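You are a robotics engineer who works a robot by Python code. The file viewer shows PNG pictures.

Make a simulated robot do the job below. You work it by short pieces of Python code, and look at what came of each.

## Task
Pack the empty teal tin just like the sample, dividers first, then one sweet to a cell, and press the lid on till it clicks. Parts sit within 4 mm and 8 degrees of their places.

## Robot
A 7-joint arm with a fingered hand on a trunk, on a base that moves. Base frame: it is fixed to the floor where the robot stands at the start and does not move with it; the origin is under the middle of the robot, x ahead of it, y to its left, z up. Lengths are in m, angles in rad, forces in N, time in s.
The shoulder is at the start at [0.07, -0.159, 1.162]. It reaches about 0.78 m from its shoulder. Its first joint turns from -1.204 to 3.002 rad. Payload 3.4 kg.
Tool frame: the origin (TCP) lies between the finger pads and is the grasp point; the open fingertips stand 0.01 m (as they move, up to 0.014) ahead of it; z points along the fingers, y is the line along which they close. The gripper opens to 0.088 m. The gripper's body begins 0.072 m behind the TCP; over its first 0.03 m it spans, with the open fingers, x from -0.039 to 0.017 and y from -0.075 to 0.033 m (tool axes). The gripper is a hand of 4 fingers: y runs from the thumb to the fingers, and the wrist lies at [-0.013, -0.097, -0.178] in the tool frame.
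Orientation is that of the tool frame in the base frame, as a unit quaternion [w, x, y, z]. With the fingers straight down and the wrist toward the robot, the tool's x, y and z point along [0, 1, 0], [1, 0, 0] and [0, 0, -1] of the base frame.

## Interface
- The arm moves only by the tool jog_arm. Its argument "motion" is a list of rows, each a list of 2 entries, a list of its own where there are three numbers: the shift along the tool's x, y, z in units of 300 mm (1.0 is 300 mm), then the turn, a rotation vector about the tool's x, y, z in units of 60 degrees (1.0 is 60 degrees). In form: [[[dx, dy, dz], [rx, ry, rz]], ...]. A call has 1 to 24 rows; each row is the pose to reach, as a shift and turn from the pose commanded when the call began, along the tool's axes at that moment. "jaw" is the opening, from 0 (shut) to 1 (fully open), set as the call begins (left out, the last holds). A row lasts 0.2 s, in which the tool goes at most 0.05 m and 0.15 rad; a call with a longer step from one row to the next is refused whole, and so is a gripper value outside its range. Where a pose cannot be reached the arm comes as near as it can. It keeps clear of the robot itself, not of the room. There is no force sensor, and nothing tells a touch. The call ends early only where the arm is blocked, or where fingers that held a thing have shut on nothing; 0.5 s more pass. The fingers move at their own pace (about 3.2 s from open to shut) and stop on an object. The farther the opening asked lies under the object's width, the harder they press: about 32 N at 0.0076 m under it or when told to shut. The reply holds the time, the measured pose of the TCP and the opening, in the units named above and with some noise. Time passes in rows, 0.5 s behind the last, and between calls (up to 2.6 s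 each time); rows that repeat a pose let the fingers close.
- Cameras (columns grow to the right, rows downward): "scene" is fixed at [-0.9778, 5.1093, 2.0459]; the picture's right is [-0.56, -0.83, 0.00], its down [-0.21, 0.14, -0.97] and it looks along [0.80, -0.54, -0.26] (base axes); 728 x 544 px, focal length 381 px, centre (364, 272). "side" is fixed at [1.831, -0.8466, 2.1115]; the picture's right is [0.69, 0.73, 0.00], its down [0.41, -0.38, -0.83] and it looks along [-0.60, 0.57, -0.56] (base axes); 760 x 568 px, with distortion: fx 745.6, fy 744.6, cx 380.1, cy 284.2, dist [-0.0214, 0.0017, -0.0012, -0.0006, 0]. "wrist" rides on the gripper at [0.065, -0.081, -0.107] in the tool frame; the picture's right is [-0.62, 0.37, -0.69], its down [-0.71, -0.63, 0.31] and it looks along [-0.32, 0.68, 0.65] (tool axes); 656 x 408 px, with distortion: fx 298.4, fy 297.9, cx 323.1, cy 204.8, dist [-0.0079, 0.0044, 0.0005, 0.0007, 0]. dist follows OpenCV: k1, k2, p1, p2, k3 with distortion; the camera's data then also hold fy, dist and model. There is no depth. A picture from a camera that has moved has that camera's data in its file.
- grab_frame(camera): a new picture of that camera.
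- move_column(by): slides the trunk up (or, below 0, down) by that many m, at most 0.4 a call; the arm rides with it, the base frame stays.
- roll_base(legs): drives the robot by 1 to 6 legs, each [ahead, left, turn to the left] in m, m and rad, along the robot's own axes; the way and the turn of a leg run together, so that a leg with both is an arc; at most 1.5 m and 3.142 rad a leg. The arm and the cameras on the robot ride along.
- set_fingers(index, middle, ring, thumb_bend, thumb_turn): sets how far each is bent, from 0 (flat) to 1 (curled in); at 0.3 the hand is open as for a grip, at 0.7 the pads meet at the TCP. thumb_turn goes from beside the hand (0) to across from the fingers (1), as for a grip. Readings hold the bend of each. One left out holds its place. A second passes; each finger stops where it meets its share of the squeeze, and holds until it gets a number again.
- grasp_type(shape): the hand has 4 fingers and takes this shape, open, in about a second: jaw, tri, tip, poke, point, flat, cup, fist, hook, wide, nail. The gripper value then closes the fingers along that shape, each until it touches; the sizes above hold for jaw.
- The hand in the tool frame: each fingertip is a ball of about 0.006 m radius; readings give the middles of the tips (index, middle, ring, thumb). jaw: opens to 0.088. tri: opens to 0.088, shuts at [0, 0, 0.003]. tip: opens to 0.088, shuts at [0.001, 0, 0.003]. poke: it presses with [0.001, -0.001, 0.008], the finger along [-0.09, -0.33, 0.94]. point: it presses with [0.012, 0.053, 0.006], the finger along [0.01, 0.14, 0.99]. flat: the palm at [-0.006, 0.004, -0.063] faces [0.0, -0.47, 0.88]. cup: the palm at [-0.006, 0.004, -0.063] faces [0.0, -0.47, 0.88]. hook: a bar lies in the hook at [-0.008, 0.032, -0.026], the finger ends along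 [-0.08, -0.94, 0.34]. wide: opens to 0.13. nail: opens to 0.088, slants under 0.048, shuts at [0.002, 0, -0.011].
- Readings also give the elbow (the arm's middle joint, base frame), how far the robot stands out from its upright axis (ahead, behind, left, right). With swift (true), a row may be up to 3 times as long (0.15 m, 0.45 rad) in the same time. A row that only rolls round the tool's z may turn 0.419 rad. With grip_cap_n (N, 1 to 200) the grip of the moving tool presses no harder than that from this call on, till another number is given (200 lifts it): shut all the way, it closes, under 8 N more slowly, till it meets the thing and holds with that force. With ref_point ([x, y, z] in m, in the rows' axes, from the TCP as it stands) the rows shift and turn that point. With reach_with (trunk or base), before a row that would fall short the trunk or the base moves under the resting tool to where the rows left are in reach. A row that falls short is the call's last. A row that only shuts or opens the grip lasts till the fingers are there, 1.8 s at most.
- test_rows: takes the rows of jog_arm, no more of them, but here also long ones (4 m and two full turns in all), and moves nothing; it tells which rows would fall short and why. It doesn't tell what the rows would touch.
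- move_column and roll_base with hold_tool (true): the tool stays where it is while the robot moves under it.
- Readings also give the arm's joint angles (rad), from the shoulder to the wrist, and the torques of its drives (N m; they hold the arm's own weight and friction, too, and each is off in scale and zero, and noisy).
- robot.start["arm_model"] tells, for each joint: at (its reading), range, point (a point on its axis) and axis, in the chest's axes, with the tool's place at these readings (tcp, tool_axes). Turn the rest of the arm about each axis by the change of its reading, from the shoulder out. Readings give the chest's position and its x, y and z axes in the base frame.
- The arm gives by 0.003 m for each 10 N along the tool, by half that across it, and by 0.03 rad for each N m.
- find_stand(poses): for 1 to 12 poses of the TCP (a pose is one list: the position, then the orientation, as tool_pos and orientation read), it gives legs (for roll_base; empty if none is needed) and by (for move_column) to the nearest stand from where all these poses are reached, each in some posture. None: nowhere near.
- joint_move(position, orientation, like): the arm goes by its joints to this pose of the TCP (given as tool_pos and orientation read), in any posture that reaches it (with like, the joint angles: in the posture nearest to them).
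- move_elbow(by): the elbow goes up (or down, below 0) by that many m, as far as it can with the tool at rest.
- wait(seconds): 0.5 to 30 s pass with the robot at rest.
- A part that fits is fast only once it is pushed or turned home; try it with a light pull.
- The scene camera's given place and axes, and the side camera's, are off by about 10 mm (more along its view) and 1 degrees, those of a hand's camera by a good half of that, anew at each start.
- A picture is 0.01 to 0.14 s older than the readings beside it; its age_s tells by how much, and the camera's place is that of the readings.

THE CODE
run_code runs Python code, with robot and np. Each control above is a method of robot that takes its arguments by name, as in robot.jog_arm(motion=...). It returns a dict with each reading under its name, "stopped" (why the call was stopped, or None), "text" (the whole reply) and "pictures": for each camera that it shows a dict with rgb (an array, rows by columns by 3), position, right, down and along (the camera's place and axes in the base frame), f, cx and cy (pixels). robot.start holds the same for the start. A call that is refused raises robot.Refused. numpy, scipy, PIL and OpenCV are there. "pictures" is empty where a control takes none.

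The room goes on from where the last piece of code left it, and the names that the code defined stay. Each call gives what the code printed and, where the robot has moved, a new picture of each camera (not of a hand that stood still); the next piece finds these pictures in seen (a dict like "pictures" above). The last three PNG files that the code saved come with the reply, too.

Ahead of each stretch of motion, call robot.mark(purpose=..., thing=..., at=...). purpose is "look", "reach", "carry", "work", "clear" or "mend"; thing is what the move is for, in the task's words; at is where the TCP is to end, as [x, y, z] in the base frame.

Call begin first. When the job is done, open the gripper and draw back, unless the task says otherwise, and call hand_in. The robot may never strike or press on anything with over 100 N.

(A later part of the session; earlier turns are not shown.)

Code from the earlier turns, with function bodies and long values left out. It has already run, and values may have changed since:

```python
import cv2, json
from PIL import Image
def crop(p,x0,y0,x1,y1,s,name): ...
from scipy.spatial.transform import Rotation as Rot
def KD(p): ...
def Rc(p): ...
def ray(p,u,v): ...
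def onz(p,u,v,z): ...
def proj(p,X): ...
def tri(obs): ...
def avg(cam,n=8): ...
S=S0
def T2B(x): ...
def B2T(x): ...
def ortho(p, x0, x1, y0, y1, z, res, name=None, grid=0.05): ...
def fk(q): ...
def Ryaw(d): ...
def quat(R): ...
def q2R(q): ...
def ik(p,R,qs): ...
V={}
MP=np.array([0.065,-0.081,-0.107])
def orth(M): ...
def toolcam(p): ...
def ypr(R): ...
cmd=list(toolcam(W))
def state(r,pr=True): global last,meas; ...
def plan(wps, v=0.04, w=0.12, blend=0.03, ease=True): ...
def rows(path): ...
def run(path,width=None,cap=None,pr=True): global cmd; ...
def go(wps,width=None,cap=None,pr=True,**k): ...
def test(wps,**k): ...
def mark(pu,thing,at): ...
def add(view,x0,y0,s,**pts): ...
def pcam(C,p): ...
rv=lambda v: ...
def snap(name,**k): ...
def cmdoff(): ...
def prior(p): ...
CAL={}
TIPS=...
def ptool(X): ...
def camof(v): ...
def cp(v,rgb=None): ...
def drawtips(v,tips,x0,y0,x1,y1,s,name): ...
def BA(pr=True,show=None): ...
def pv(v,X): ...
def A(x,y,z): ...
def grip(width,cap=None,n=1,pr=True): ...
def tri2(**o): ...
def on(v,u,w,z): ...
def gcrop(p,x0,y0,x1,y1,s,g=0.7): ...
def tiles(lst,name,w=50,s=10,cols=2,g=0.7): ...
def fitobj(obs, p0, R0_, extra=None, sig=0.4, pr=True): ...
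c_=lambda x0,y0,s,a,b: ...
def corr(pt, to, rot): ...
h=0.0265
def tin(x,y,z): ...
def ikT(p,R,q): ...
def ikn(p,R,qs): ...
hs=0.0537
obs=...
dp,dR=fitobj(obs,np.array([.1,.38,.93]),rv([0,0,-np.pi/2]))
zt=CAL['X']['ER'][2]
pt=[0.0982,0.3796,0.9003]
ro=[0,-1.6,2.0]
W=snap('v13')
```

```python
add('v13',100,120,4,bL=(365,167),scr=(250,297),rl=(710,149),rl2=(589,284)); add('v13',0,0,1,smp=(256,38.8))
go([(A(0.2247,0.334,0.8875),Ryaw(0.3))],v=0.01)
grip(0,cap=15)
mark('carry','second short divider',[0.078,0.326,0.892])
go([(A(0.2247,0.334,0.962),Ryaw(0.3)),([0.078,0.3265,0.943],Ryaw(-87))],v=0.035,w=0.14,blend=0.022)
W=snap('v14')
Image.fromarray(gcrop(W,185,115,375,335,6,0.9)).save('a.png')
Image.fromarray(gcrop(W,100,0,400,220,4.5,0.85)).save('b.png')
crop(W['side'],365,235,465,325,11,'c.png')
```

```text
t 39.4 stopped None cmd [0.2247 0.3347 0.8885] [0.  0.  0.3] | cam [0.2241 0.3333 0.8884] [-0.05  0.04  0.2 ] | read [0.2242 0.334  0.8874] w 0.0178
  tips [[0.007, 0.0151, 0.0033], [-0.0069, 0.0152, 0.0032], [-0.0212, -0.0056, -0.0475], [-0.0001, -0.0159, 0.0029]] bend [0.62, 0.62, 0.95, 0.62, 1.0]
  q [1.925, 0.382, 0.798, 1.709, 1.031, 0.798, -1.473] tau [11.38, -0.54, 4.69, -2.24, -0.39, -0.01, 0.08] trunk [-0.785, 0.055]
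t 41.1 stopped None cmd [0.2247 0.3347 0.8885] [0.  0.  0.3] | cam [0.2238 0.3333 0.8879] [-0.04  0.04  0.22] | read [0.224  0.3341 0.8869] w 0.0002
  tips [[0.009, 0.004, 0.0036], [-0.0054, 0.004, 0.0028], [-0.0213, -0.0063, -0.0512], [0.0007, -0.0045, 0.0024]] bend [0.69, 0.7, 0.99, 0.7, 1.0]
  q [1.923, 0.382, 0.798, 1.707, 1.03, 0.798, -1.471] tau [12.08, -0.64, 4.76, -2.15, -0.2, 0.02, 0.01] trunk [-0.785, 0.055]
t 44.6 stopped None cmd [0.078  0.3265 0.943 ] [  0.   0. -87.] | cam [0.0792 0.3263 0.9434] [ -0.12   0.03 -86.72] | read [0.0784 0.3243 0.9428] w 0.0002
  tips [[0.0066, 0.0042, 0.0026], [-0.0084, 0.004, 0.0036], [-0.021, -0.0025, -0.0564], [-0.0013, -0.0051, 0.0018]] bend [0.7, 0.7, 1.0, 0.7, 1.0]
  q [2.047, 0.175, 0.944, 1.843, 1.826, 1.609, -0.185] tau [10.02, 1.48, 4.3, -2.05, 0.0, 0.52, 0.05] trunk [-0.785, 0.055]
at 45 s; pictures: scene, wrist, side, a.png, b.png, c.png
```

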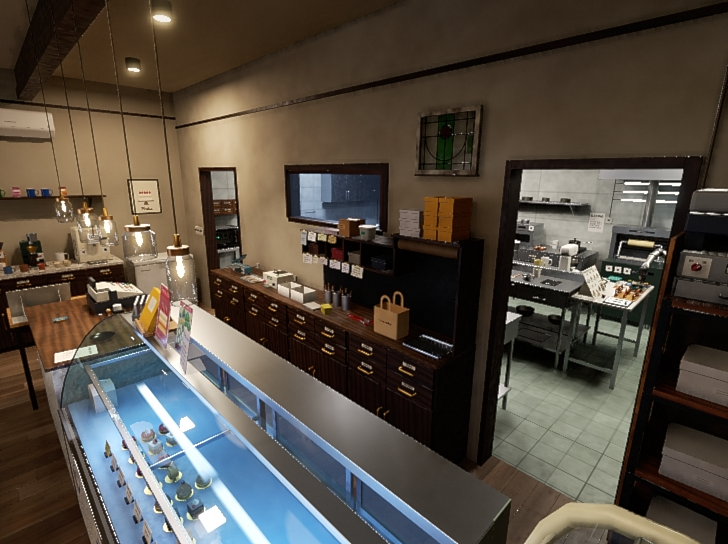

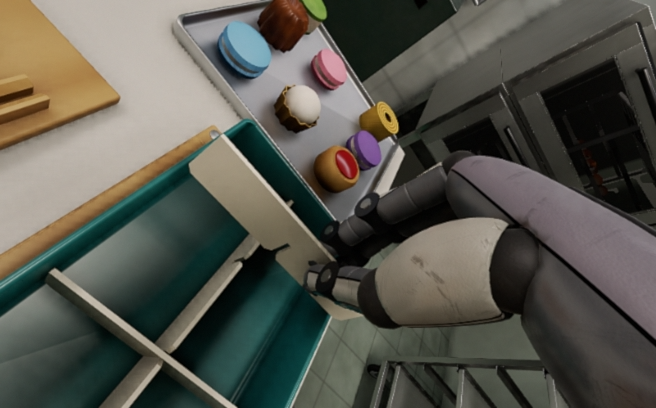

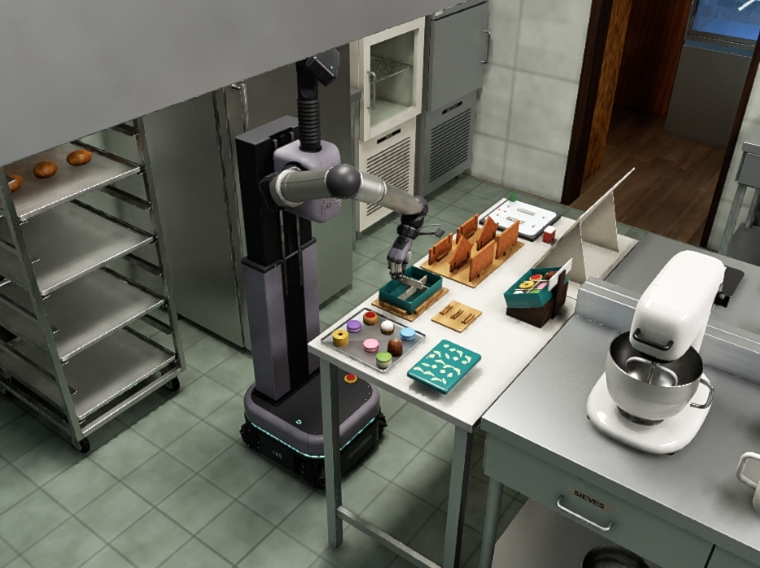

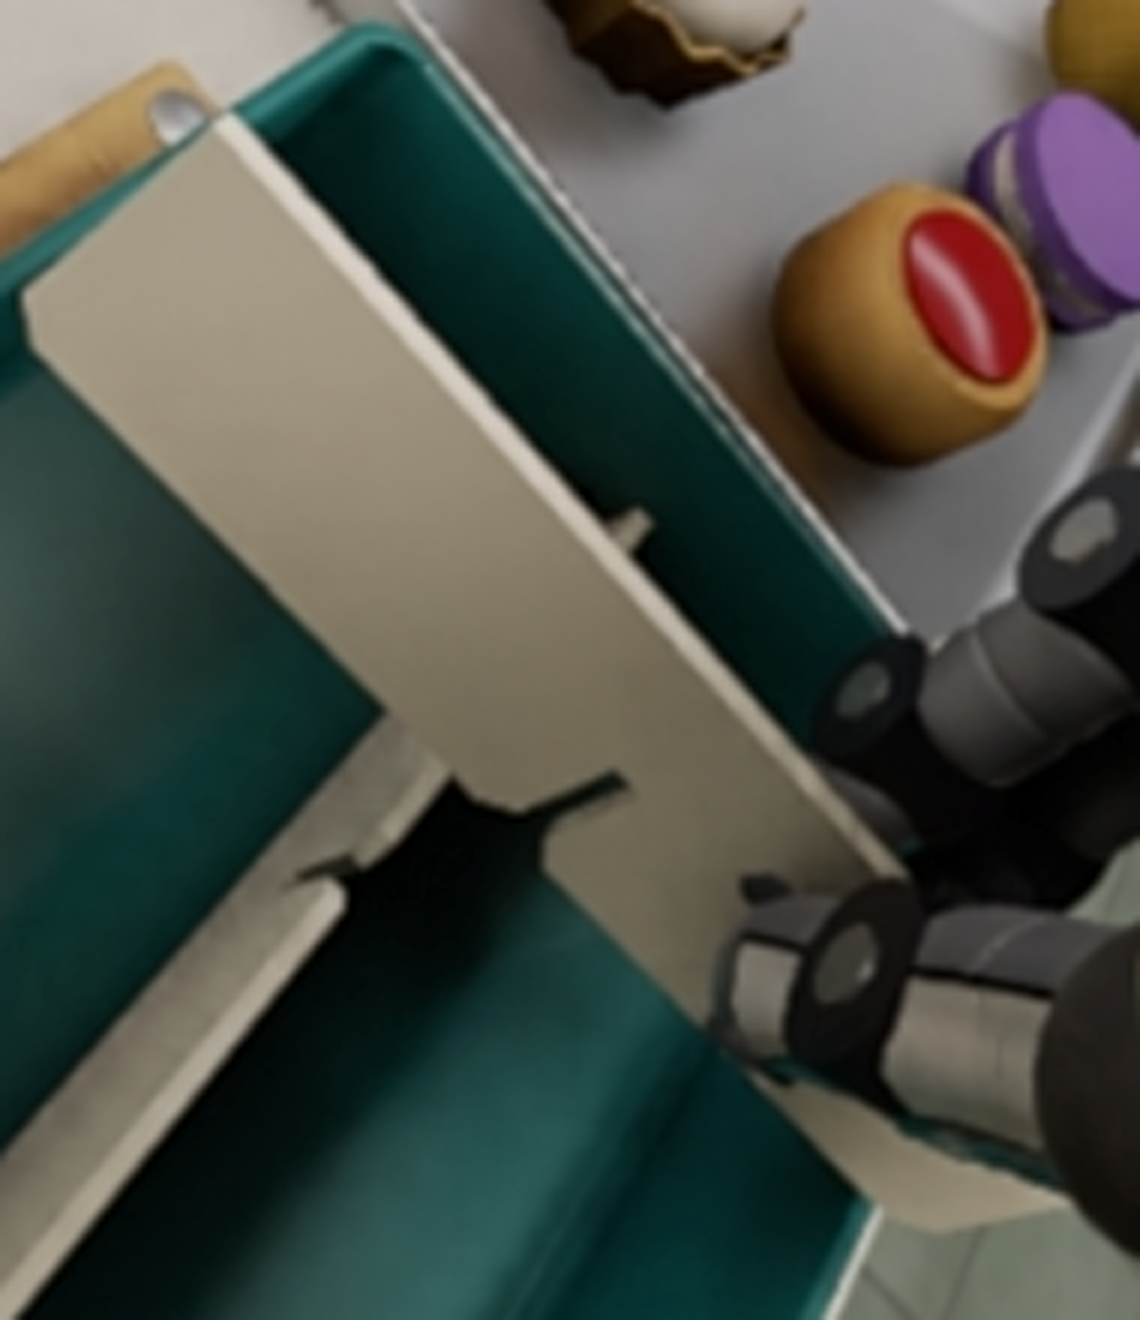

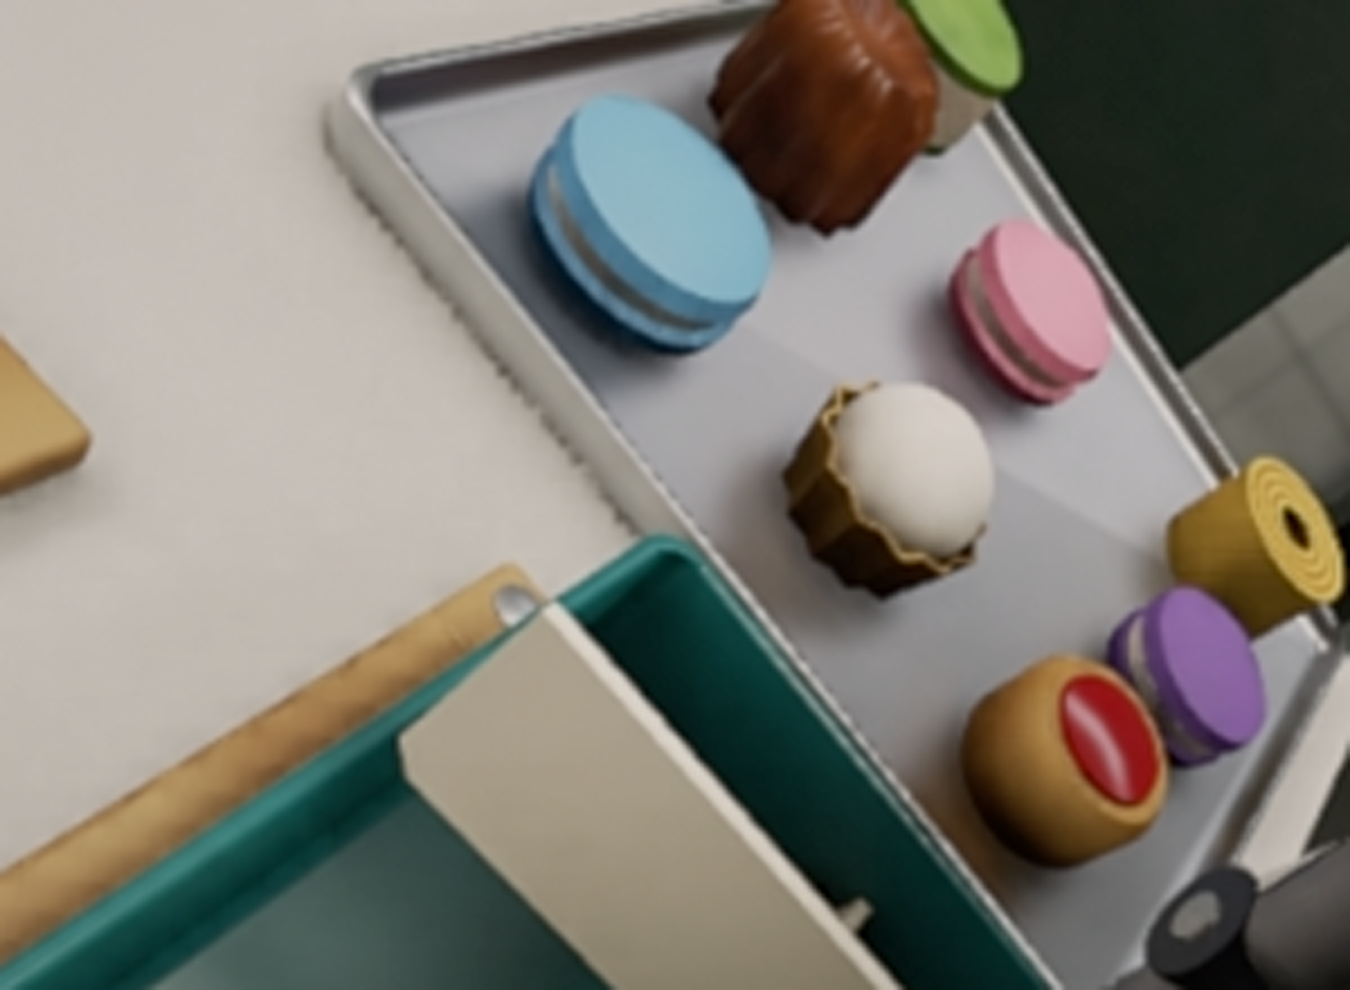

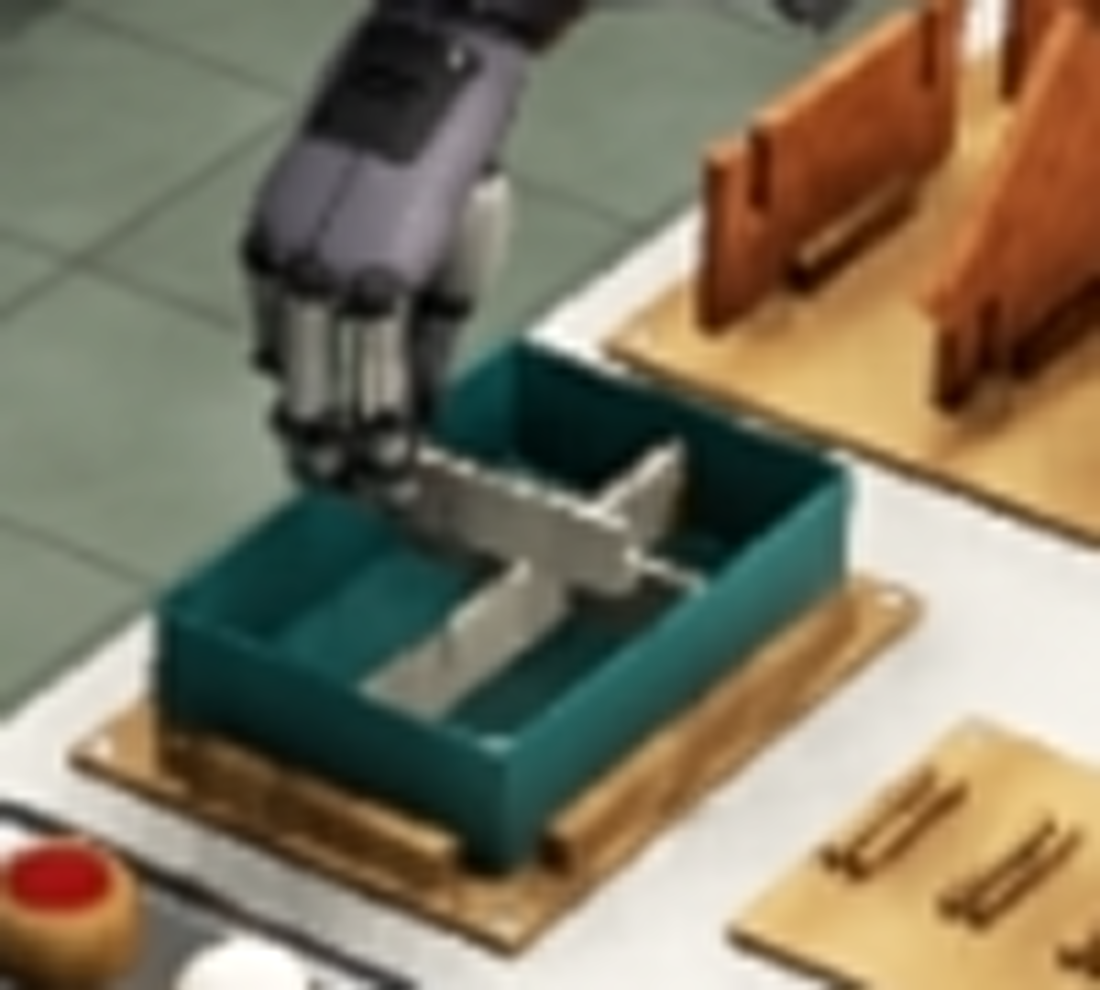

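```python
add('v14',100,0,4.5,rkR=(90,442),blue=(671,200),pink=(1052,297),ring=(1296,529),purple=(1212,666),jam=(1110,738))
add('v14',185,115,6,ER=(646,514),tscr2=(177,118))
TIPS.pop()   # the thumb's centre was only guessed
BA(show=['c1','c2','d1','d2','ER','blue','pink','ring','jam','green','purple'])
obs=[('v14',np.array([0,hs,0]),c_(185,115,6,221,117)),
     ('v14',(np.array([-.0012,hs,0]),[0,0,1]),c_(185,115,6,22,292)),
     ('v14',(np.array([-.0012,-hs,0]),[0,0,1]),c_(185,115,6,955,1230)),
     ('v14',(np.array([-.0012,-hs,0]),[0,0,1]),c_(185,115,6,1075,1210)),
     ('v14',(np.array([-.0012,0,0]),[0,0,1]),c_(185,115,6,622,783)),
     ('v14',(np.array([0,0,0]),[0,1,0]),c_(185,115,6,892,872)),
     ('v14',(np.array([-.0012,0,-h]),[0,1,0]),c_(185,115,6,32,350)),
     ('v14',(np.array([-.0012,0,-h]),[0,1,0]),c_(185,115,6,865,1195)),
     ('S',np.array([0,hs,0]),c_(365,235,11,633,526))]
dp,dR=fitobj(obs,np.array([.1,.326,.95]),rv([0,0,-np.pi/2]))
print(Rot.from_matrix(dR@rv([0,0,np.pi/2])).as_rotvec(degrees=True),dp+dR@[0,0,-h])
zt=CAL['X']['ER'][2]
print('slot mouth',on('v14',*c_(185,115,6,336,908),zt),on('v14',*c_(185,115,6,393,830),zt))
```

```text
mount mm [0.6893 4.9431 7.6649] +- [0.3913 0.4095 0.4932] deg [-0.027   0.4249 -0.1731] +- [0.0888 0.0954 0.1101]
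side [ 1.1 -1.   0.3  0.8  0.1  0.2]
v0 [ 0.7 -0.4 -0.  -1.7 -0.3 -1.2] tool-cmd mm [ 0.6 -1.2 -0.7] [-0.04  0.02  0.42]
v1 [ 1.  -0.4 -1.5 -0.1  0.   0.2] tool-cmd mm [ 1.6 -0.9 -2.3] [-0.11  0.09 -0.08]
v10 [-0.6  1.1  2.5 -0.1 -1.9 -0.1] tool-cmd mm [ 0.6 -0.5  1.5] [  0.03   0.04 -89.46]
v11 [-0.   0.4  1.7  0.4  0.3 -1.3] tool-cmd mm [ 0.4 -0.5  0.5] [  0.46  -2.53 -83.7 ]
v13 [-1.3  0.1  1.6  0.1 -1.  -0.1] tool-cmd mm [-0.8  0.1  0.7] [ 0.04 -0.07  0.23]
v14 [ 0.2 -0.1  0.9  0.2  0.1  0.8] tool-cmd mm [ 0.6 -1.   0.1] [ -0.07   0.03 -86.67]
v2 [-1.2  0.6 -0.4 -0.3  0.1 -0.3] tool-cmd mm [-0.8 -0.2 -1. ] [-0.18  0.21 -0.11]
v3 [ 0.1 -1.8 -1.   0.1  0.8  1.7] tool-cmd mm [ 0.3 -1.9 -2. ] [-0.05  0.15  0.03]
v4 [ 0.2 -0.2 -0.2  0.4 -0.5  1.1] tool-cmd mm [ 0.2 -0.4 -1.2] [-0.07  0.07 -0.06]
v5 [ 1.4 -0.1 -0.5  0.4 -0.6  1.1] tool-cmd mm [ 0.5 -0.5 -0.9] [-0.02 -0.06 -0.05]
v6 [-0.2 -0.2 -0.5 -0.8  1.6 -1. ] tool-cmd mm [-0.8 -0.8 -0.8] [-0.54 -1.59  0.9 ]
v7 [-0.8 -0.2 -1.1 -0.6  0.7 -0.6] tool-cmd mm [-0.4 -1.  -1.3] [ 0.41 -2.45  2.01]
v8 [-0.4  0.4 -0.9  1.1 -0.8  0.5] tool-cmd mm [-1.6 -1.2  1.2] [ 0.29 -2.89  1.73]
v9 [ 0.9  0.5  0.5  0.2 -0.5 -0.6] tool-cmd mm [1.  0.4 0.1] [ 0.28  0.13 -0.22]
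blue [0.2054 0.1869 0.885 ] [0.5 0.6 0.7] {'v0': 0.7, 'v1': 0.5, 'S': 0.2, 'v10': 0.2, 'v11': 0.6, 'v14': 0.2}
green [0.2219 0.0561 0.8912] [0.8 0.8 0.9] {'v0': 0.3, 'v1': 0.3, 'S': 0.3, 'v5': 0.1}
c1 [0.1027 0.4317 0.8919] [0.4 0.4 0.8] {'v1': 0.5, 'S': 0.7, 'v5': 0.2, 'v10': 0.5}
c2 [0.0922 0.4315 0.8931] [0.4 0.4 0.8] {'v1': 0.3, 'S': 0.2, 'v5': 0.1, 'v6': 0.2, 'v7': 0.3, 'v8': 0.3}
d1 [0.1036 0.276  0.8934] [0.4 0.6 0.7] {'v5': 0.4, 'v1': 0.5, 'v10': 0.5, 'v11': 0.8}
d2 [0.0944 0.2751 0.8916] [0.5 0.7 0.8] {'v5': 0.4, 'v1': 0.3, 'v6': 0.5, 'v7': 0.1}
pink [0.1562 0.0855 0.8847] [0.6 0.7 0.8] {'v10': 0.7, 'v0': 0.2, 'S': 0.3, 'v11': 0.3, 'v14': 0.3}
ring [0.0719 0.0598 0.8929] [0.7 0.8 0.8] {'v10': 0.5, 'v0': 0.4, 'S': 0.1, 'v11': 0.3, 'v14': 0.2}
purple [0.0666 0.1246 0.8852] [0.6 1.1 0.9] {'v10': 0.2, 'S': 0.2, 'v11': 0.3, 'v14': 0.0}
jam [0.0787 0.1833 0.8896] [0.6 1.  0.8] {'v10': 0.3, 'S': 0.1, 'v11': 0.2, 'v14': 0.3}
ER [0.0988 0.2721 0.899 ] [0.4 0.6 0.6] {'v10': 0.1, 'v8': 0.4, 'v11': 0.5, 'v14': 0.5}
tips [ 1.2 -1.4 -0.4 -1.3 -0.9 -0.4 -0.8 -0.1 -0.2  0.8]
pos [0.0977 0.3253 0.951 ] rot [  6.72   4.87 -87.05] sd [0.1 0.3 0.3] [0.6 0.3 0.3] res [-0.2 -0.2 -0.  -0.1  0.4 -0.4  0.  -0.2  0.1 -1.  -0.1]
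[ 7.4315 -1.1828  2.8057] [0.0982 0.3288 0.9247]
slot mouth [0.0977 0.3314 0.899 ] [0.0982 0.3221 0.899 ]
at 45 s; pictures: none, as the robot has not moved
```

```python
pt=[0.0982,0.3288,0.9247]; ro=[-6.8,1.2,-2.1]
go([corr(pt,[0.098,0.3268,0.920],ro),corr(pt,[0.098,0.3268,0.902],ro)],v=0.008,w=0.07,blend=0.002)
W=snap('v15')
Image.fromarray(gcrop(W,185,115,375,335,6,0.9)).save('a.png')
Image.fromarray(gcrop(W,100,0,420,220,4,0.85)).save('b.png')
crop(W['side'],365,235,465,325,11,'c.png')
```

```text
t 46.3 stopped None cmd [0.0782 0.3274 0.9208] [ -1.44  -6.75 -89.02] | cam [0.0782 0.3275 0.9222] [ -1.42  -6.81 -88.78] | read [0.0778 0.3277 0.9211] w 0.0002
  tips [[0.0066, 0.0042, 0.0026], [-0.0084, 0.004, 0.0036], [-0.021, -0.0025, -0.0564], [-0.0007, -0.005, 0.0026]] bend [0.7, 0.7, 1.0, 0.7, 1.0]
  q [1.974, 0.056, 0.899, 1.726, 1.848, 1.672, -0.161] tau [10.16, 0.94, 3.76, -1.87, -0.16, 0.39, 0.03] trunk [-0.785, 0.055]
at 46 s; pictures: scene, wrist, side, a.png, b.png, c.png
```

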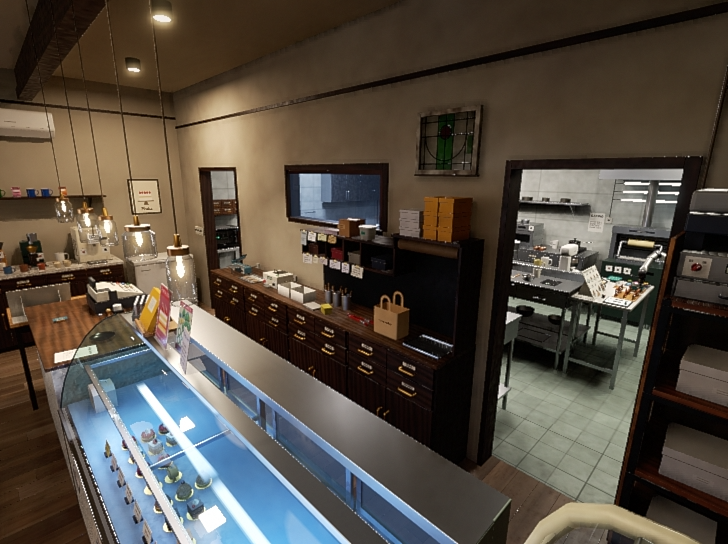

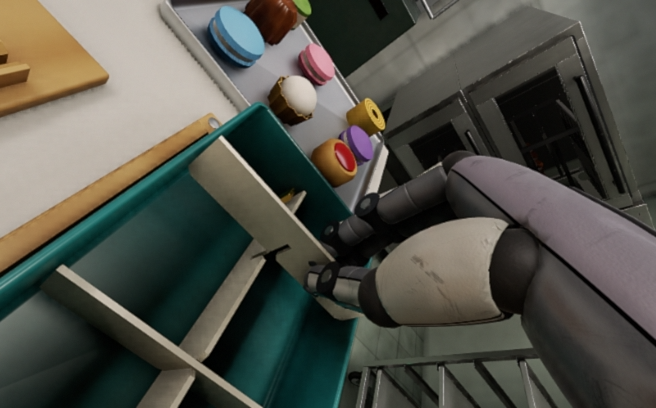

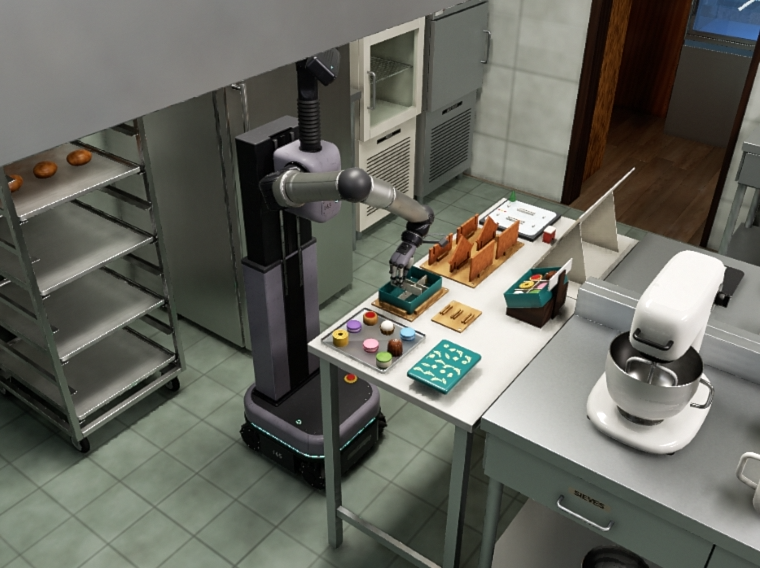

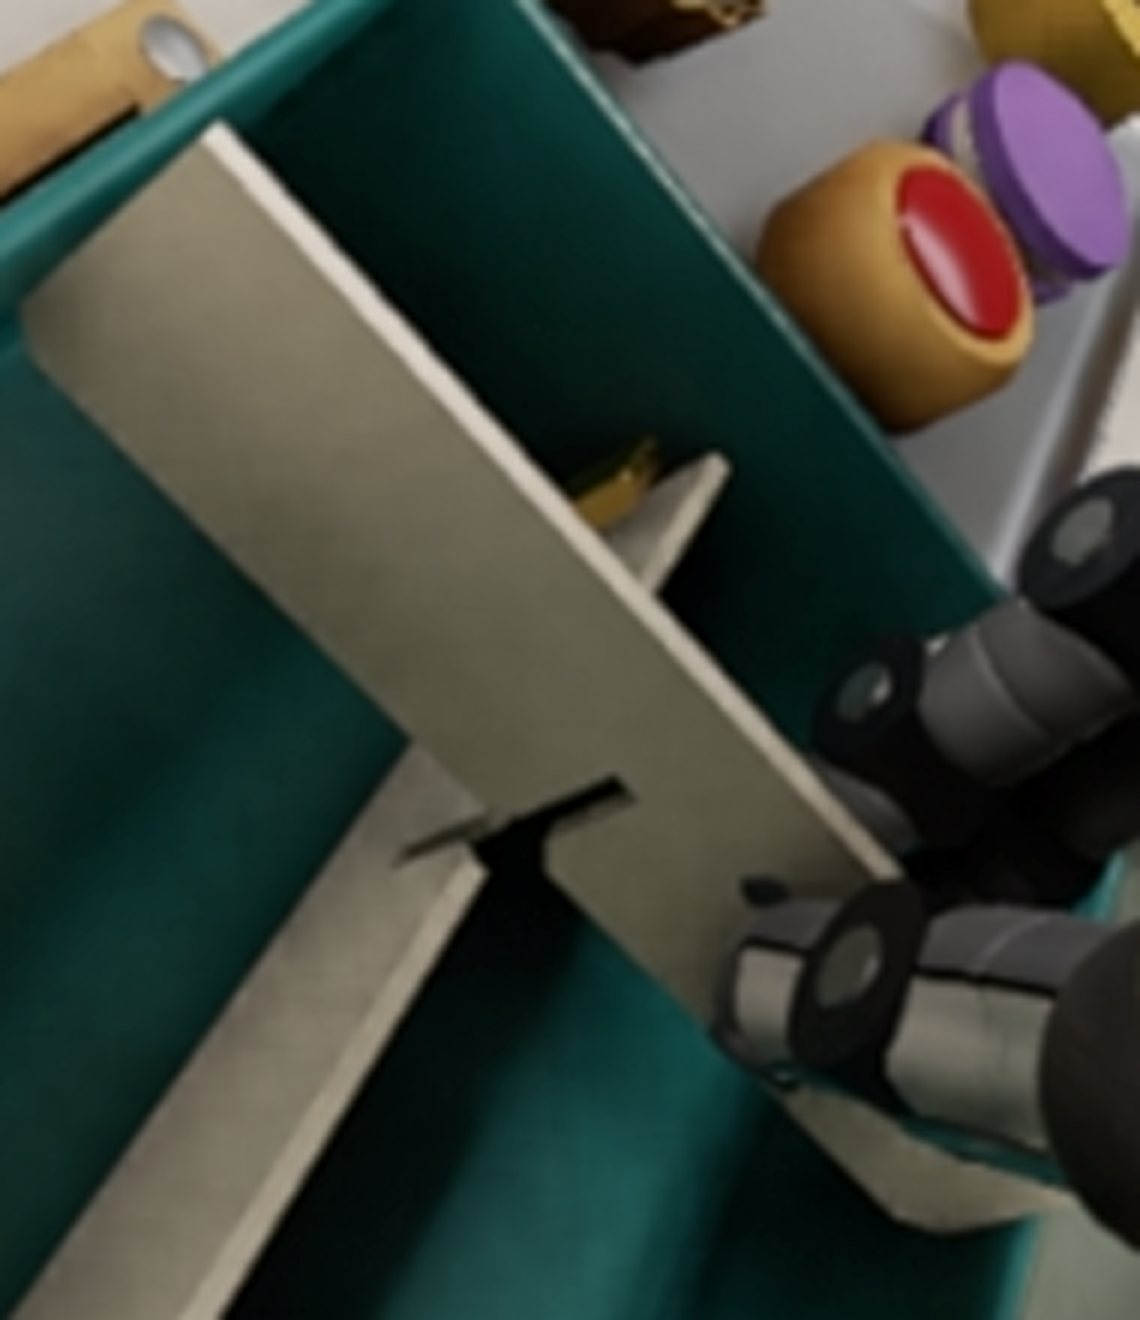

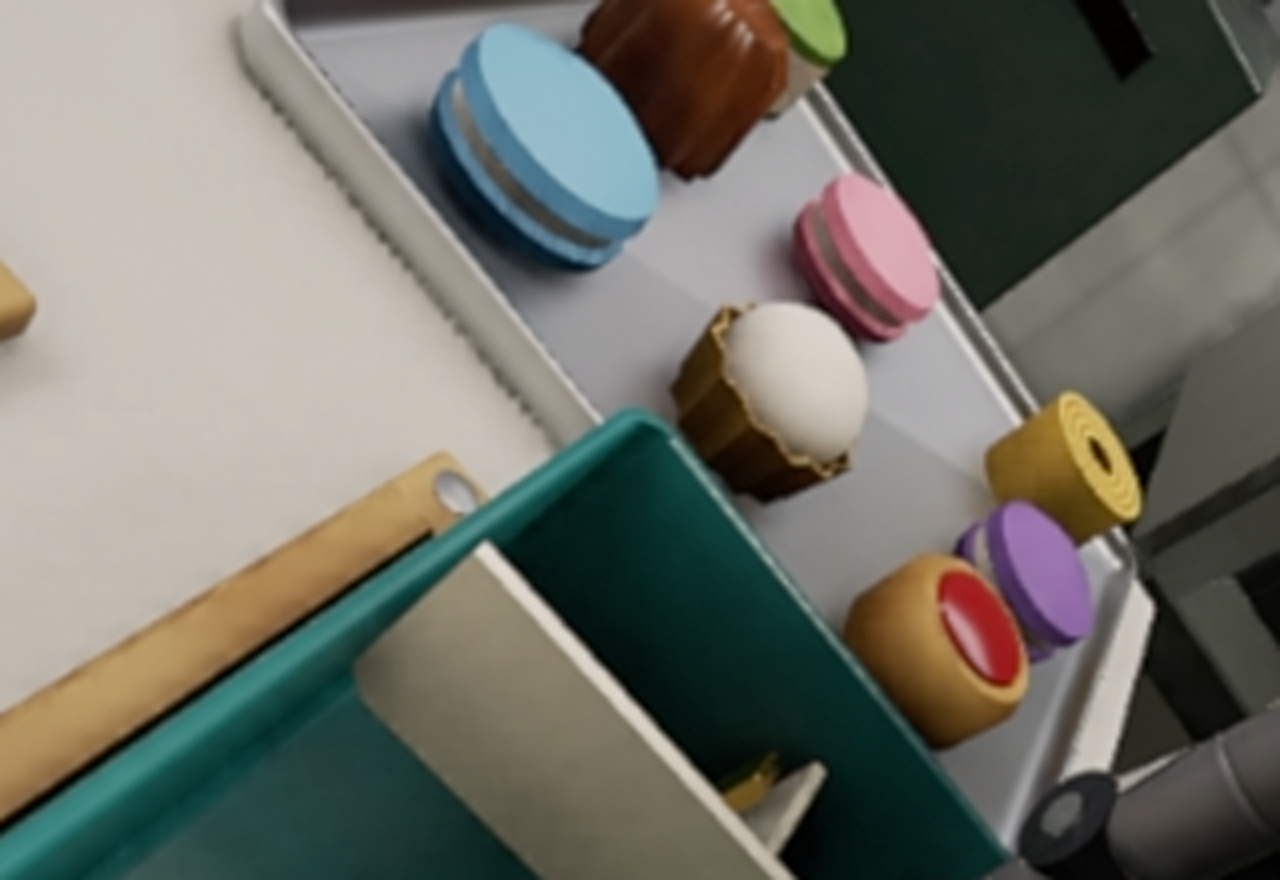

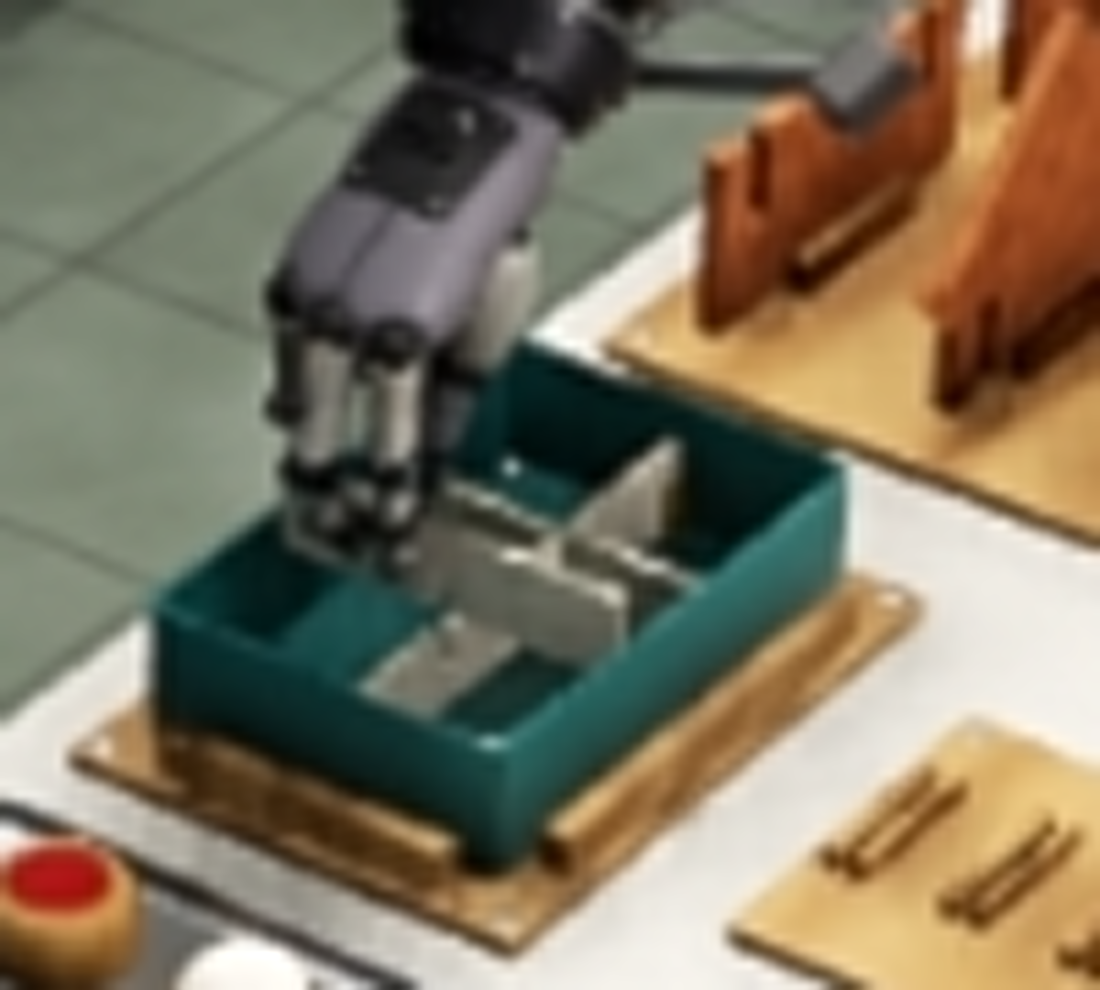

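```python
add('v15',100,0,4,rkR=(36,309),blue=(567,122),pink=(887,243),ring=(1101,457),purple=(1046,565),jam=(979,629),tscr2=(456,491))
BA(pr=False); print(CAL['tools']['v15'][0]-cmd[0],CAL['mp']-MP)
obs=[('v15',np.array([0,hs,0]),c_(185,115,6,212,127)),
     ('v15',(np.array([-.0012,hs,0]),[0,0,1]),c_(185,115,6,20,304)),
     ('v15',(np.array([-.0012,-hs,0]),[0,0,1]),c_(185,115,6,955,1235)),
     ('v15',(np.array([-.0012,-hs,0]),[0,0,1]),c_(185,115,6,1075,1212)),
     ('v15',(np.array([-.0012,0,0]),[0,0,1]),c_(185,115,6,625,787)),
     ('v15',(np.array([0,0,0]),[0,1,0]),c_(185,115,6,890,872)),
     ('v15',(np.array([-.0012,0,-h]),[0,1,0]),c_(185,115,6,32,360)),
     ('v15',(np.array([-.0012,0,-h]),[0,1,0]),c_(185,115,6,895,1220)),
     ('S',np.array([0,hs,0]),c_(365,235,11,626,595))]
dp,dR=fitobj(obs,np.array([.1,.326,.93]),rv([0,0,-np.pi/2]))
print(Rot.from_matrix(dR@rv([0,0,np.pi/2])).as_rotvec(degrees=True),dp+dR@[0,0,-h])
print('slot mouth',on('v15',*c_(185,115,6,477,868),zt),'ER',on('v15',*c_(185,115,6,724,458),zt),on('v15',*c_(185,115,6,200,1315),zt),on('v14',*c_(185,115,6,5,1310),zt))
print('a end',on('v15',59.5,267.5,zt),on('v14',51.5,272,zt))
```

```text
[-0.0003  0.0004  0.0003] [0.0006 0.005  0.0077]
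pos [0.0969 0.3281 0.9286] rot [ -0.42   0.38 -89.33] sd [0.1 0.3 0.3] [0.6 0.3 0.3] res [-0.1 -0.1  0.2  0.1  0.1 -0.5  0.  -0.1 -0.  -0.7  0.4]
[-0.0245  0.5051  0.666 ] [0.0967 0.3281 0.9021]
slot mouth [0.0965 0.3313 0.899 ] ER [0.0974 0.2723 0.899 ] [0.0965 0.3705 0.899 ] [0.0978 0.3713 0.899 ]
a end [0.1494 0.3841 0.899 ] [0.1507 0.3842 0.899 ]
at 46 s; pictures: none, as the robot has not moved
```

```python
pt=[0.0967,0.3281,0.9021]; ro=[0,-0.3,0]
go([corr(pt,[0.0969,0.3268,0.897],ro),corr(pt,[0.0969,0.3268,0.871],ro)],v=0.005,blend=0.001)
W=snap('v16'); W['contact']=True
Image.fromarray(gcrop(W,30,60,400,408,3,0.8)).save('a.png')
crop(W['side'],365,235,465,325,11,'c.png')
```

```text
t 48.2 stopped None cmd [0.0783 0.3261 0.8896] [ -1.14  -6.76 -89.05] | cam [0.0781 0.3253 0.8914] [ -1.4   -6.75 -88.8 ] | read [0.0779 0.3266 0.8901] w 0.0002
  tips [[0.0094, 0.0032, 0.003], [-0.0084, 0.004, 0.0036], [-0.021, -0.0025, -0.0564], [-0.0007, -0.005, 0.0026]] bend [0.7, 0.7, 1.0, 0.7, 1.0]
  q [1.908, 0.031, 0.86, 1.698, 1.81, 1.628, -0.138] tau [8.82, 0.87, 2.98, -1.87, -0.12, -0.24, -0.05] trunk [-0.785, 0.055]
at 48 s; pictures: scene, wrist, side, a.png, c.png
```

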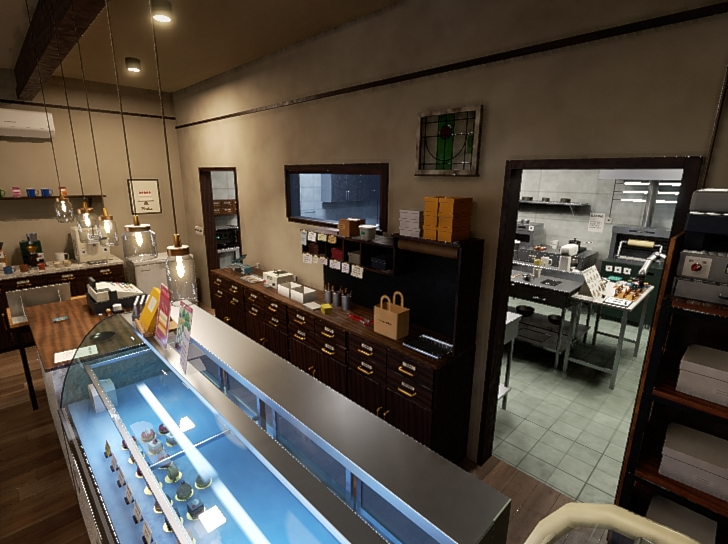

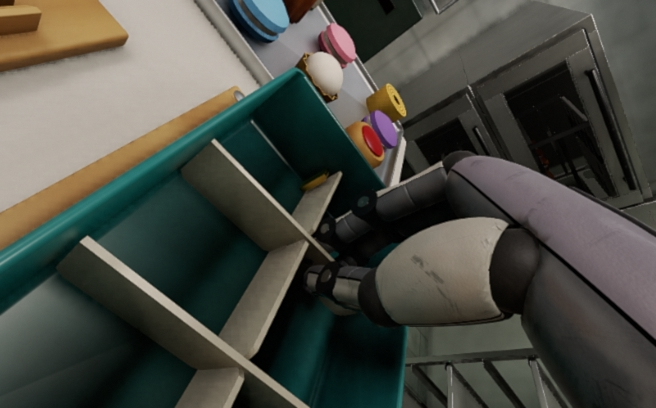

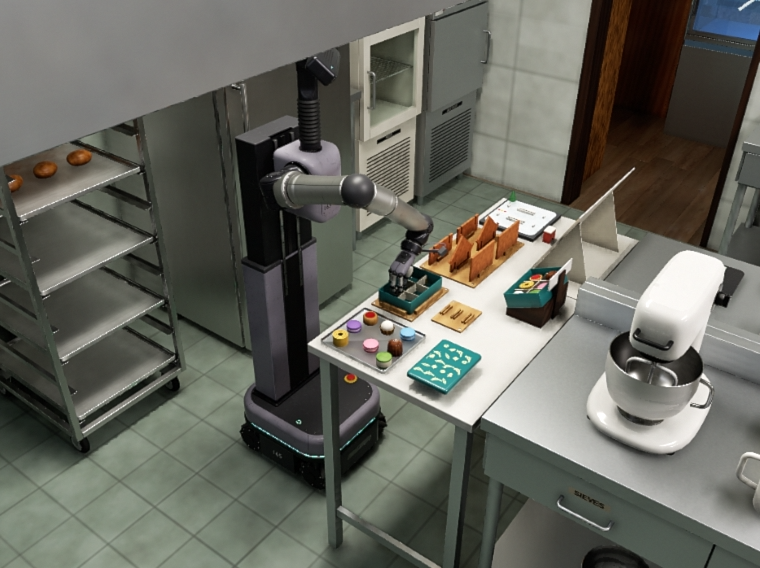

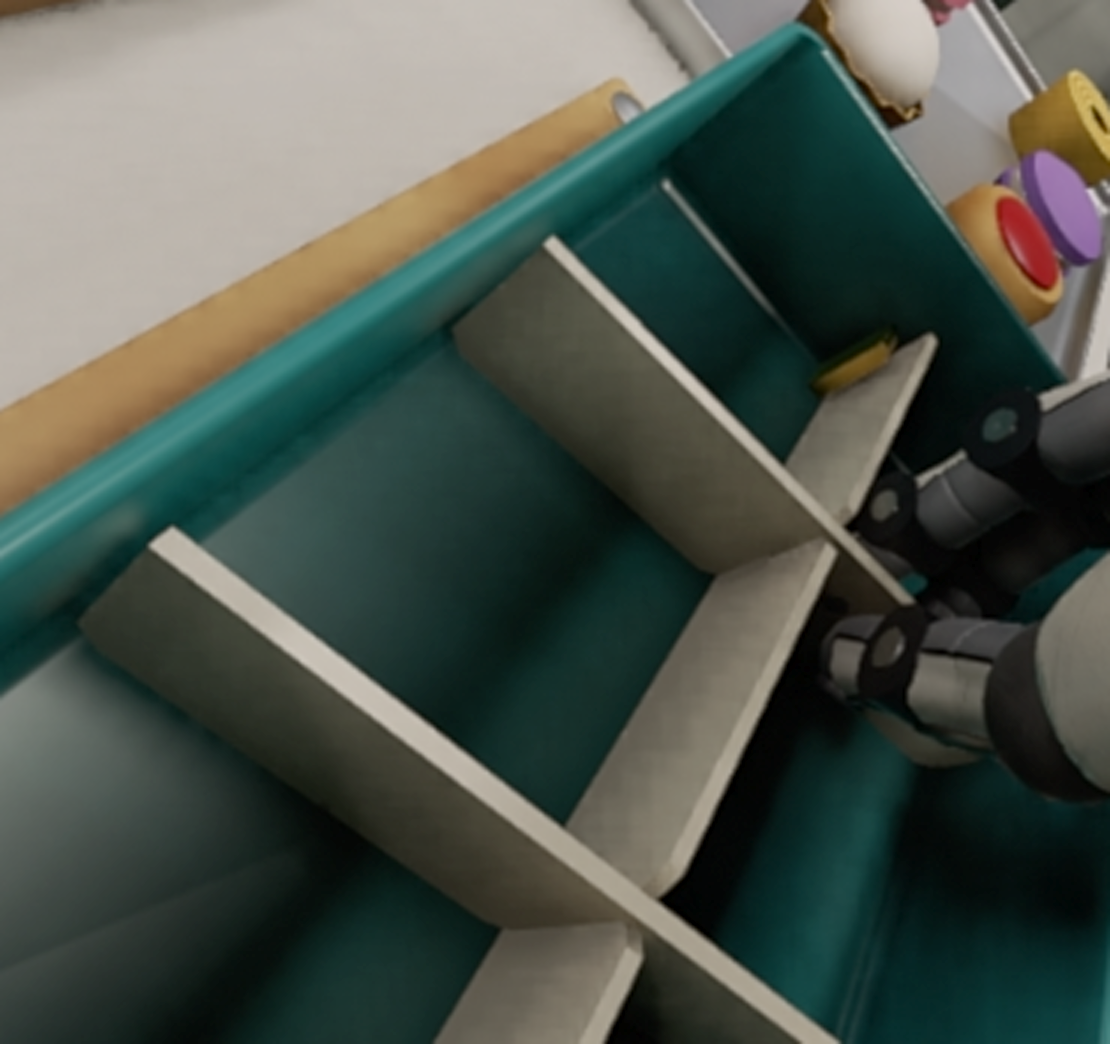

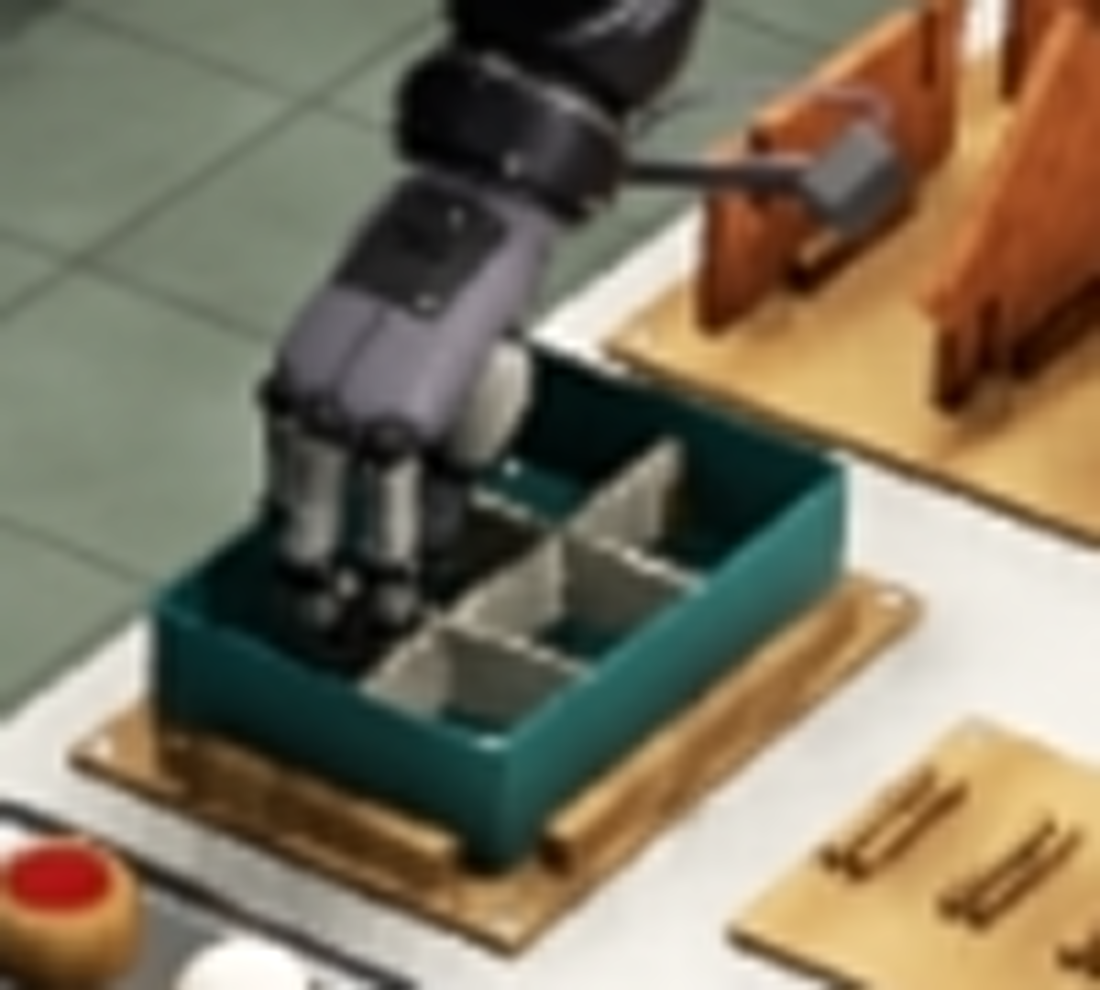

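```python
def tray_(u,v):
    K,D=KD(W); x=cv2.undistortPoints(np.array([[[u,v]]],float),K,D)[0,0]; d=CAL['mr']@[x[0],x[1],1]; return d/np.linalg.norm(d)
def tx(u,v,x):
    d=tray_(u,v); return (CAL['mp']+d*(x-CAL['mp'][0])/d[0])*1000
print('w22 DIP',tx(335.5,210.8,.0145),'PIP',tx(371,185,.016),'thumbIP',tx(313.5,304.5,.0085),'thMCP',tx(385,325,.003))
print('w88 DIP',tx(356.5,185,.0135),'PIP',tx(381.5,177,.0155),'thumbIP',tx(291.6,354,.0085),'thMCP',tx(385,332,.003))
print('w0 DIP',tx(327,229.5,.0145),'PIP',tx(364.5,202,.016),'thumbIP',tx(323,283.5,.0085))
SW={'pink':[.1562,.0855,[(.021,.8645),(.021,.8835)]],'blue':[.2054,.1869,[(.021,.8645),(.021,.8835)]],'purple':[.0666,.1246,[(.021,.8645),(.021,.8835)]],
'ring':[.0719,.0598,[(.021,.863),(.021,.893)]],'green':[.2219,.0561,[(.02,.863),(.02,.891)]],'jam':[.0787,.1833,[(.02,.866),(.021,.875),(.018,.888)]]}
tr=tri2(v0=c_(0,208,6,253,467),v1=c_(250,200,6,200,1143),v14=c_(100,0,4.5,905,472),v15=c_(100,0,4,785,383),S=c_(300,250,6,524,460)); print(tr)
ca=tri2(v0=c_(0,208,6,808,378),v11=c_(140,0,5,985,38),S=c_(300,250,6,571,552)); print(ca)
SW['truffle']=[tr[0][0],tr[0][1],[(.0175,.863),(.021,.879)]]; SW['canele']=[ca[0][0],ca[0][1],[(.021,.863),(.017,.893),(.011,.899)]]
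def overlay(v,x0,y0,x1,y1,s,curves,g=0.75):
    im=gcrop(S if v=='S' else V[v],x0,y0,x1,y1,s,g).copy()
    c,R=camof(v)
    for X in curves:
        if (((np.array(X)-c)@R)[:,2]>0.02).all(): cv2.polylines(im,[((pv(v,X)-[x0,y0])*s*16-8).astype(np.int32)],False,(255,0,0),1,cv2.LINE_AA,4)
    return im
an=np.linspace(0,2*np.pi,50)
def circ(x,y,r,z): return np.stack([x+r*np.cos(an),y+r*np.sin(an),np.full(50,z)],1)
def swc(ks=None): return [circ(x,y,r,z) for k,(x,y,L) in SW.items() if ks is None or k in ks for r,z in L]
Image.fromarray(overlay('v0',0,208,200,408,6,swc())).save('a.png')
Image.fromarray(overlay('v14',200,0,410,200,6,swc())).save('b.png')
Image.fromarray(overlay('S',320,300,430,380,11,swc())).save('c.png')
```

```text
w22 DIP [14.5    21.9006 -8.8933] PIP [ 16.      28.9894 -29.0368] thumbIP [  8.5    -26.9159 -16.0839] thMCP [  3.     -32.8824 -44.9506]
w88 DIP [ 13.5     41.3609 -13.8045] PIP [ 15.5     33.2607 -33.2243] thumbIP [  8.5    -45.1491 -16.4562] thMCP [  3.     -35.0773 -45.558 ]
w0 DIP [ 14.5      8.4129 -10.0491] PIP [ 16.      16.3596 -29.7521] thumbIP [  8.5    -17.6284 -16.0188]
(array([0.1442, 0.1752, 0.8825]), [array([ 0.6, -0.5]), array([ 0.3, -0.5]), array([0.3, 0.4]), array([0.6, 0.9]), array([-0. ,  0.1])])
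(array([0.2146, 0.1142, 0.8996]), [array([-0.2, -0.3]), array([-0.1, -0.4]), array([-0.3,  0.1])])
at 48 s; pictures: a.png, b.png, c.png
```

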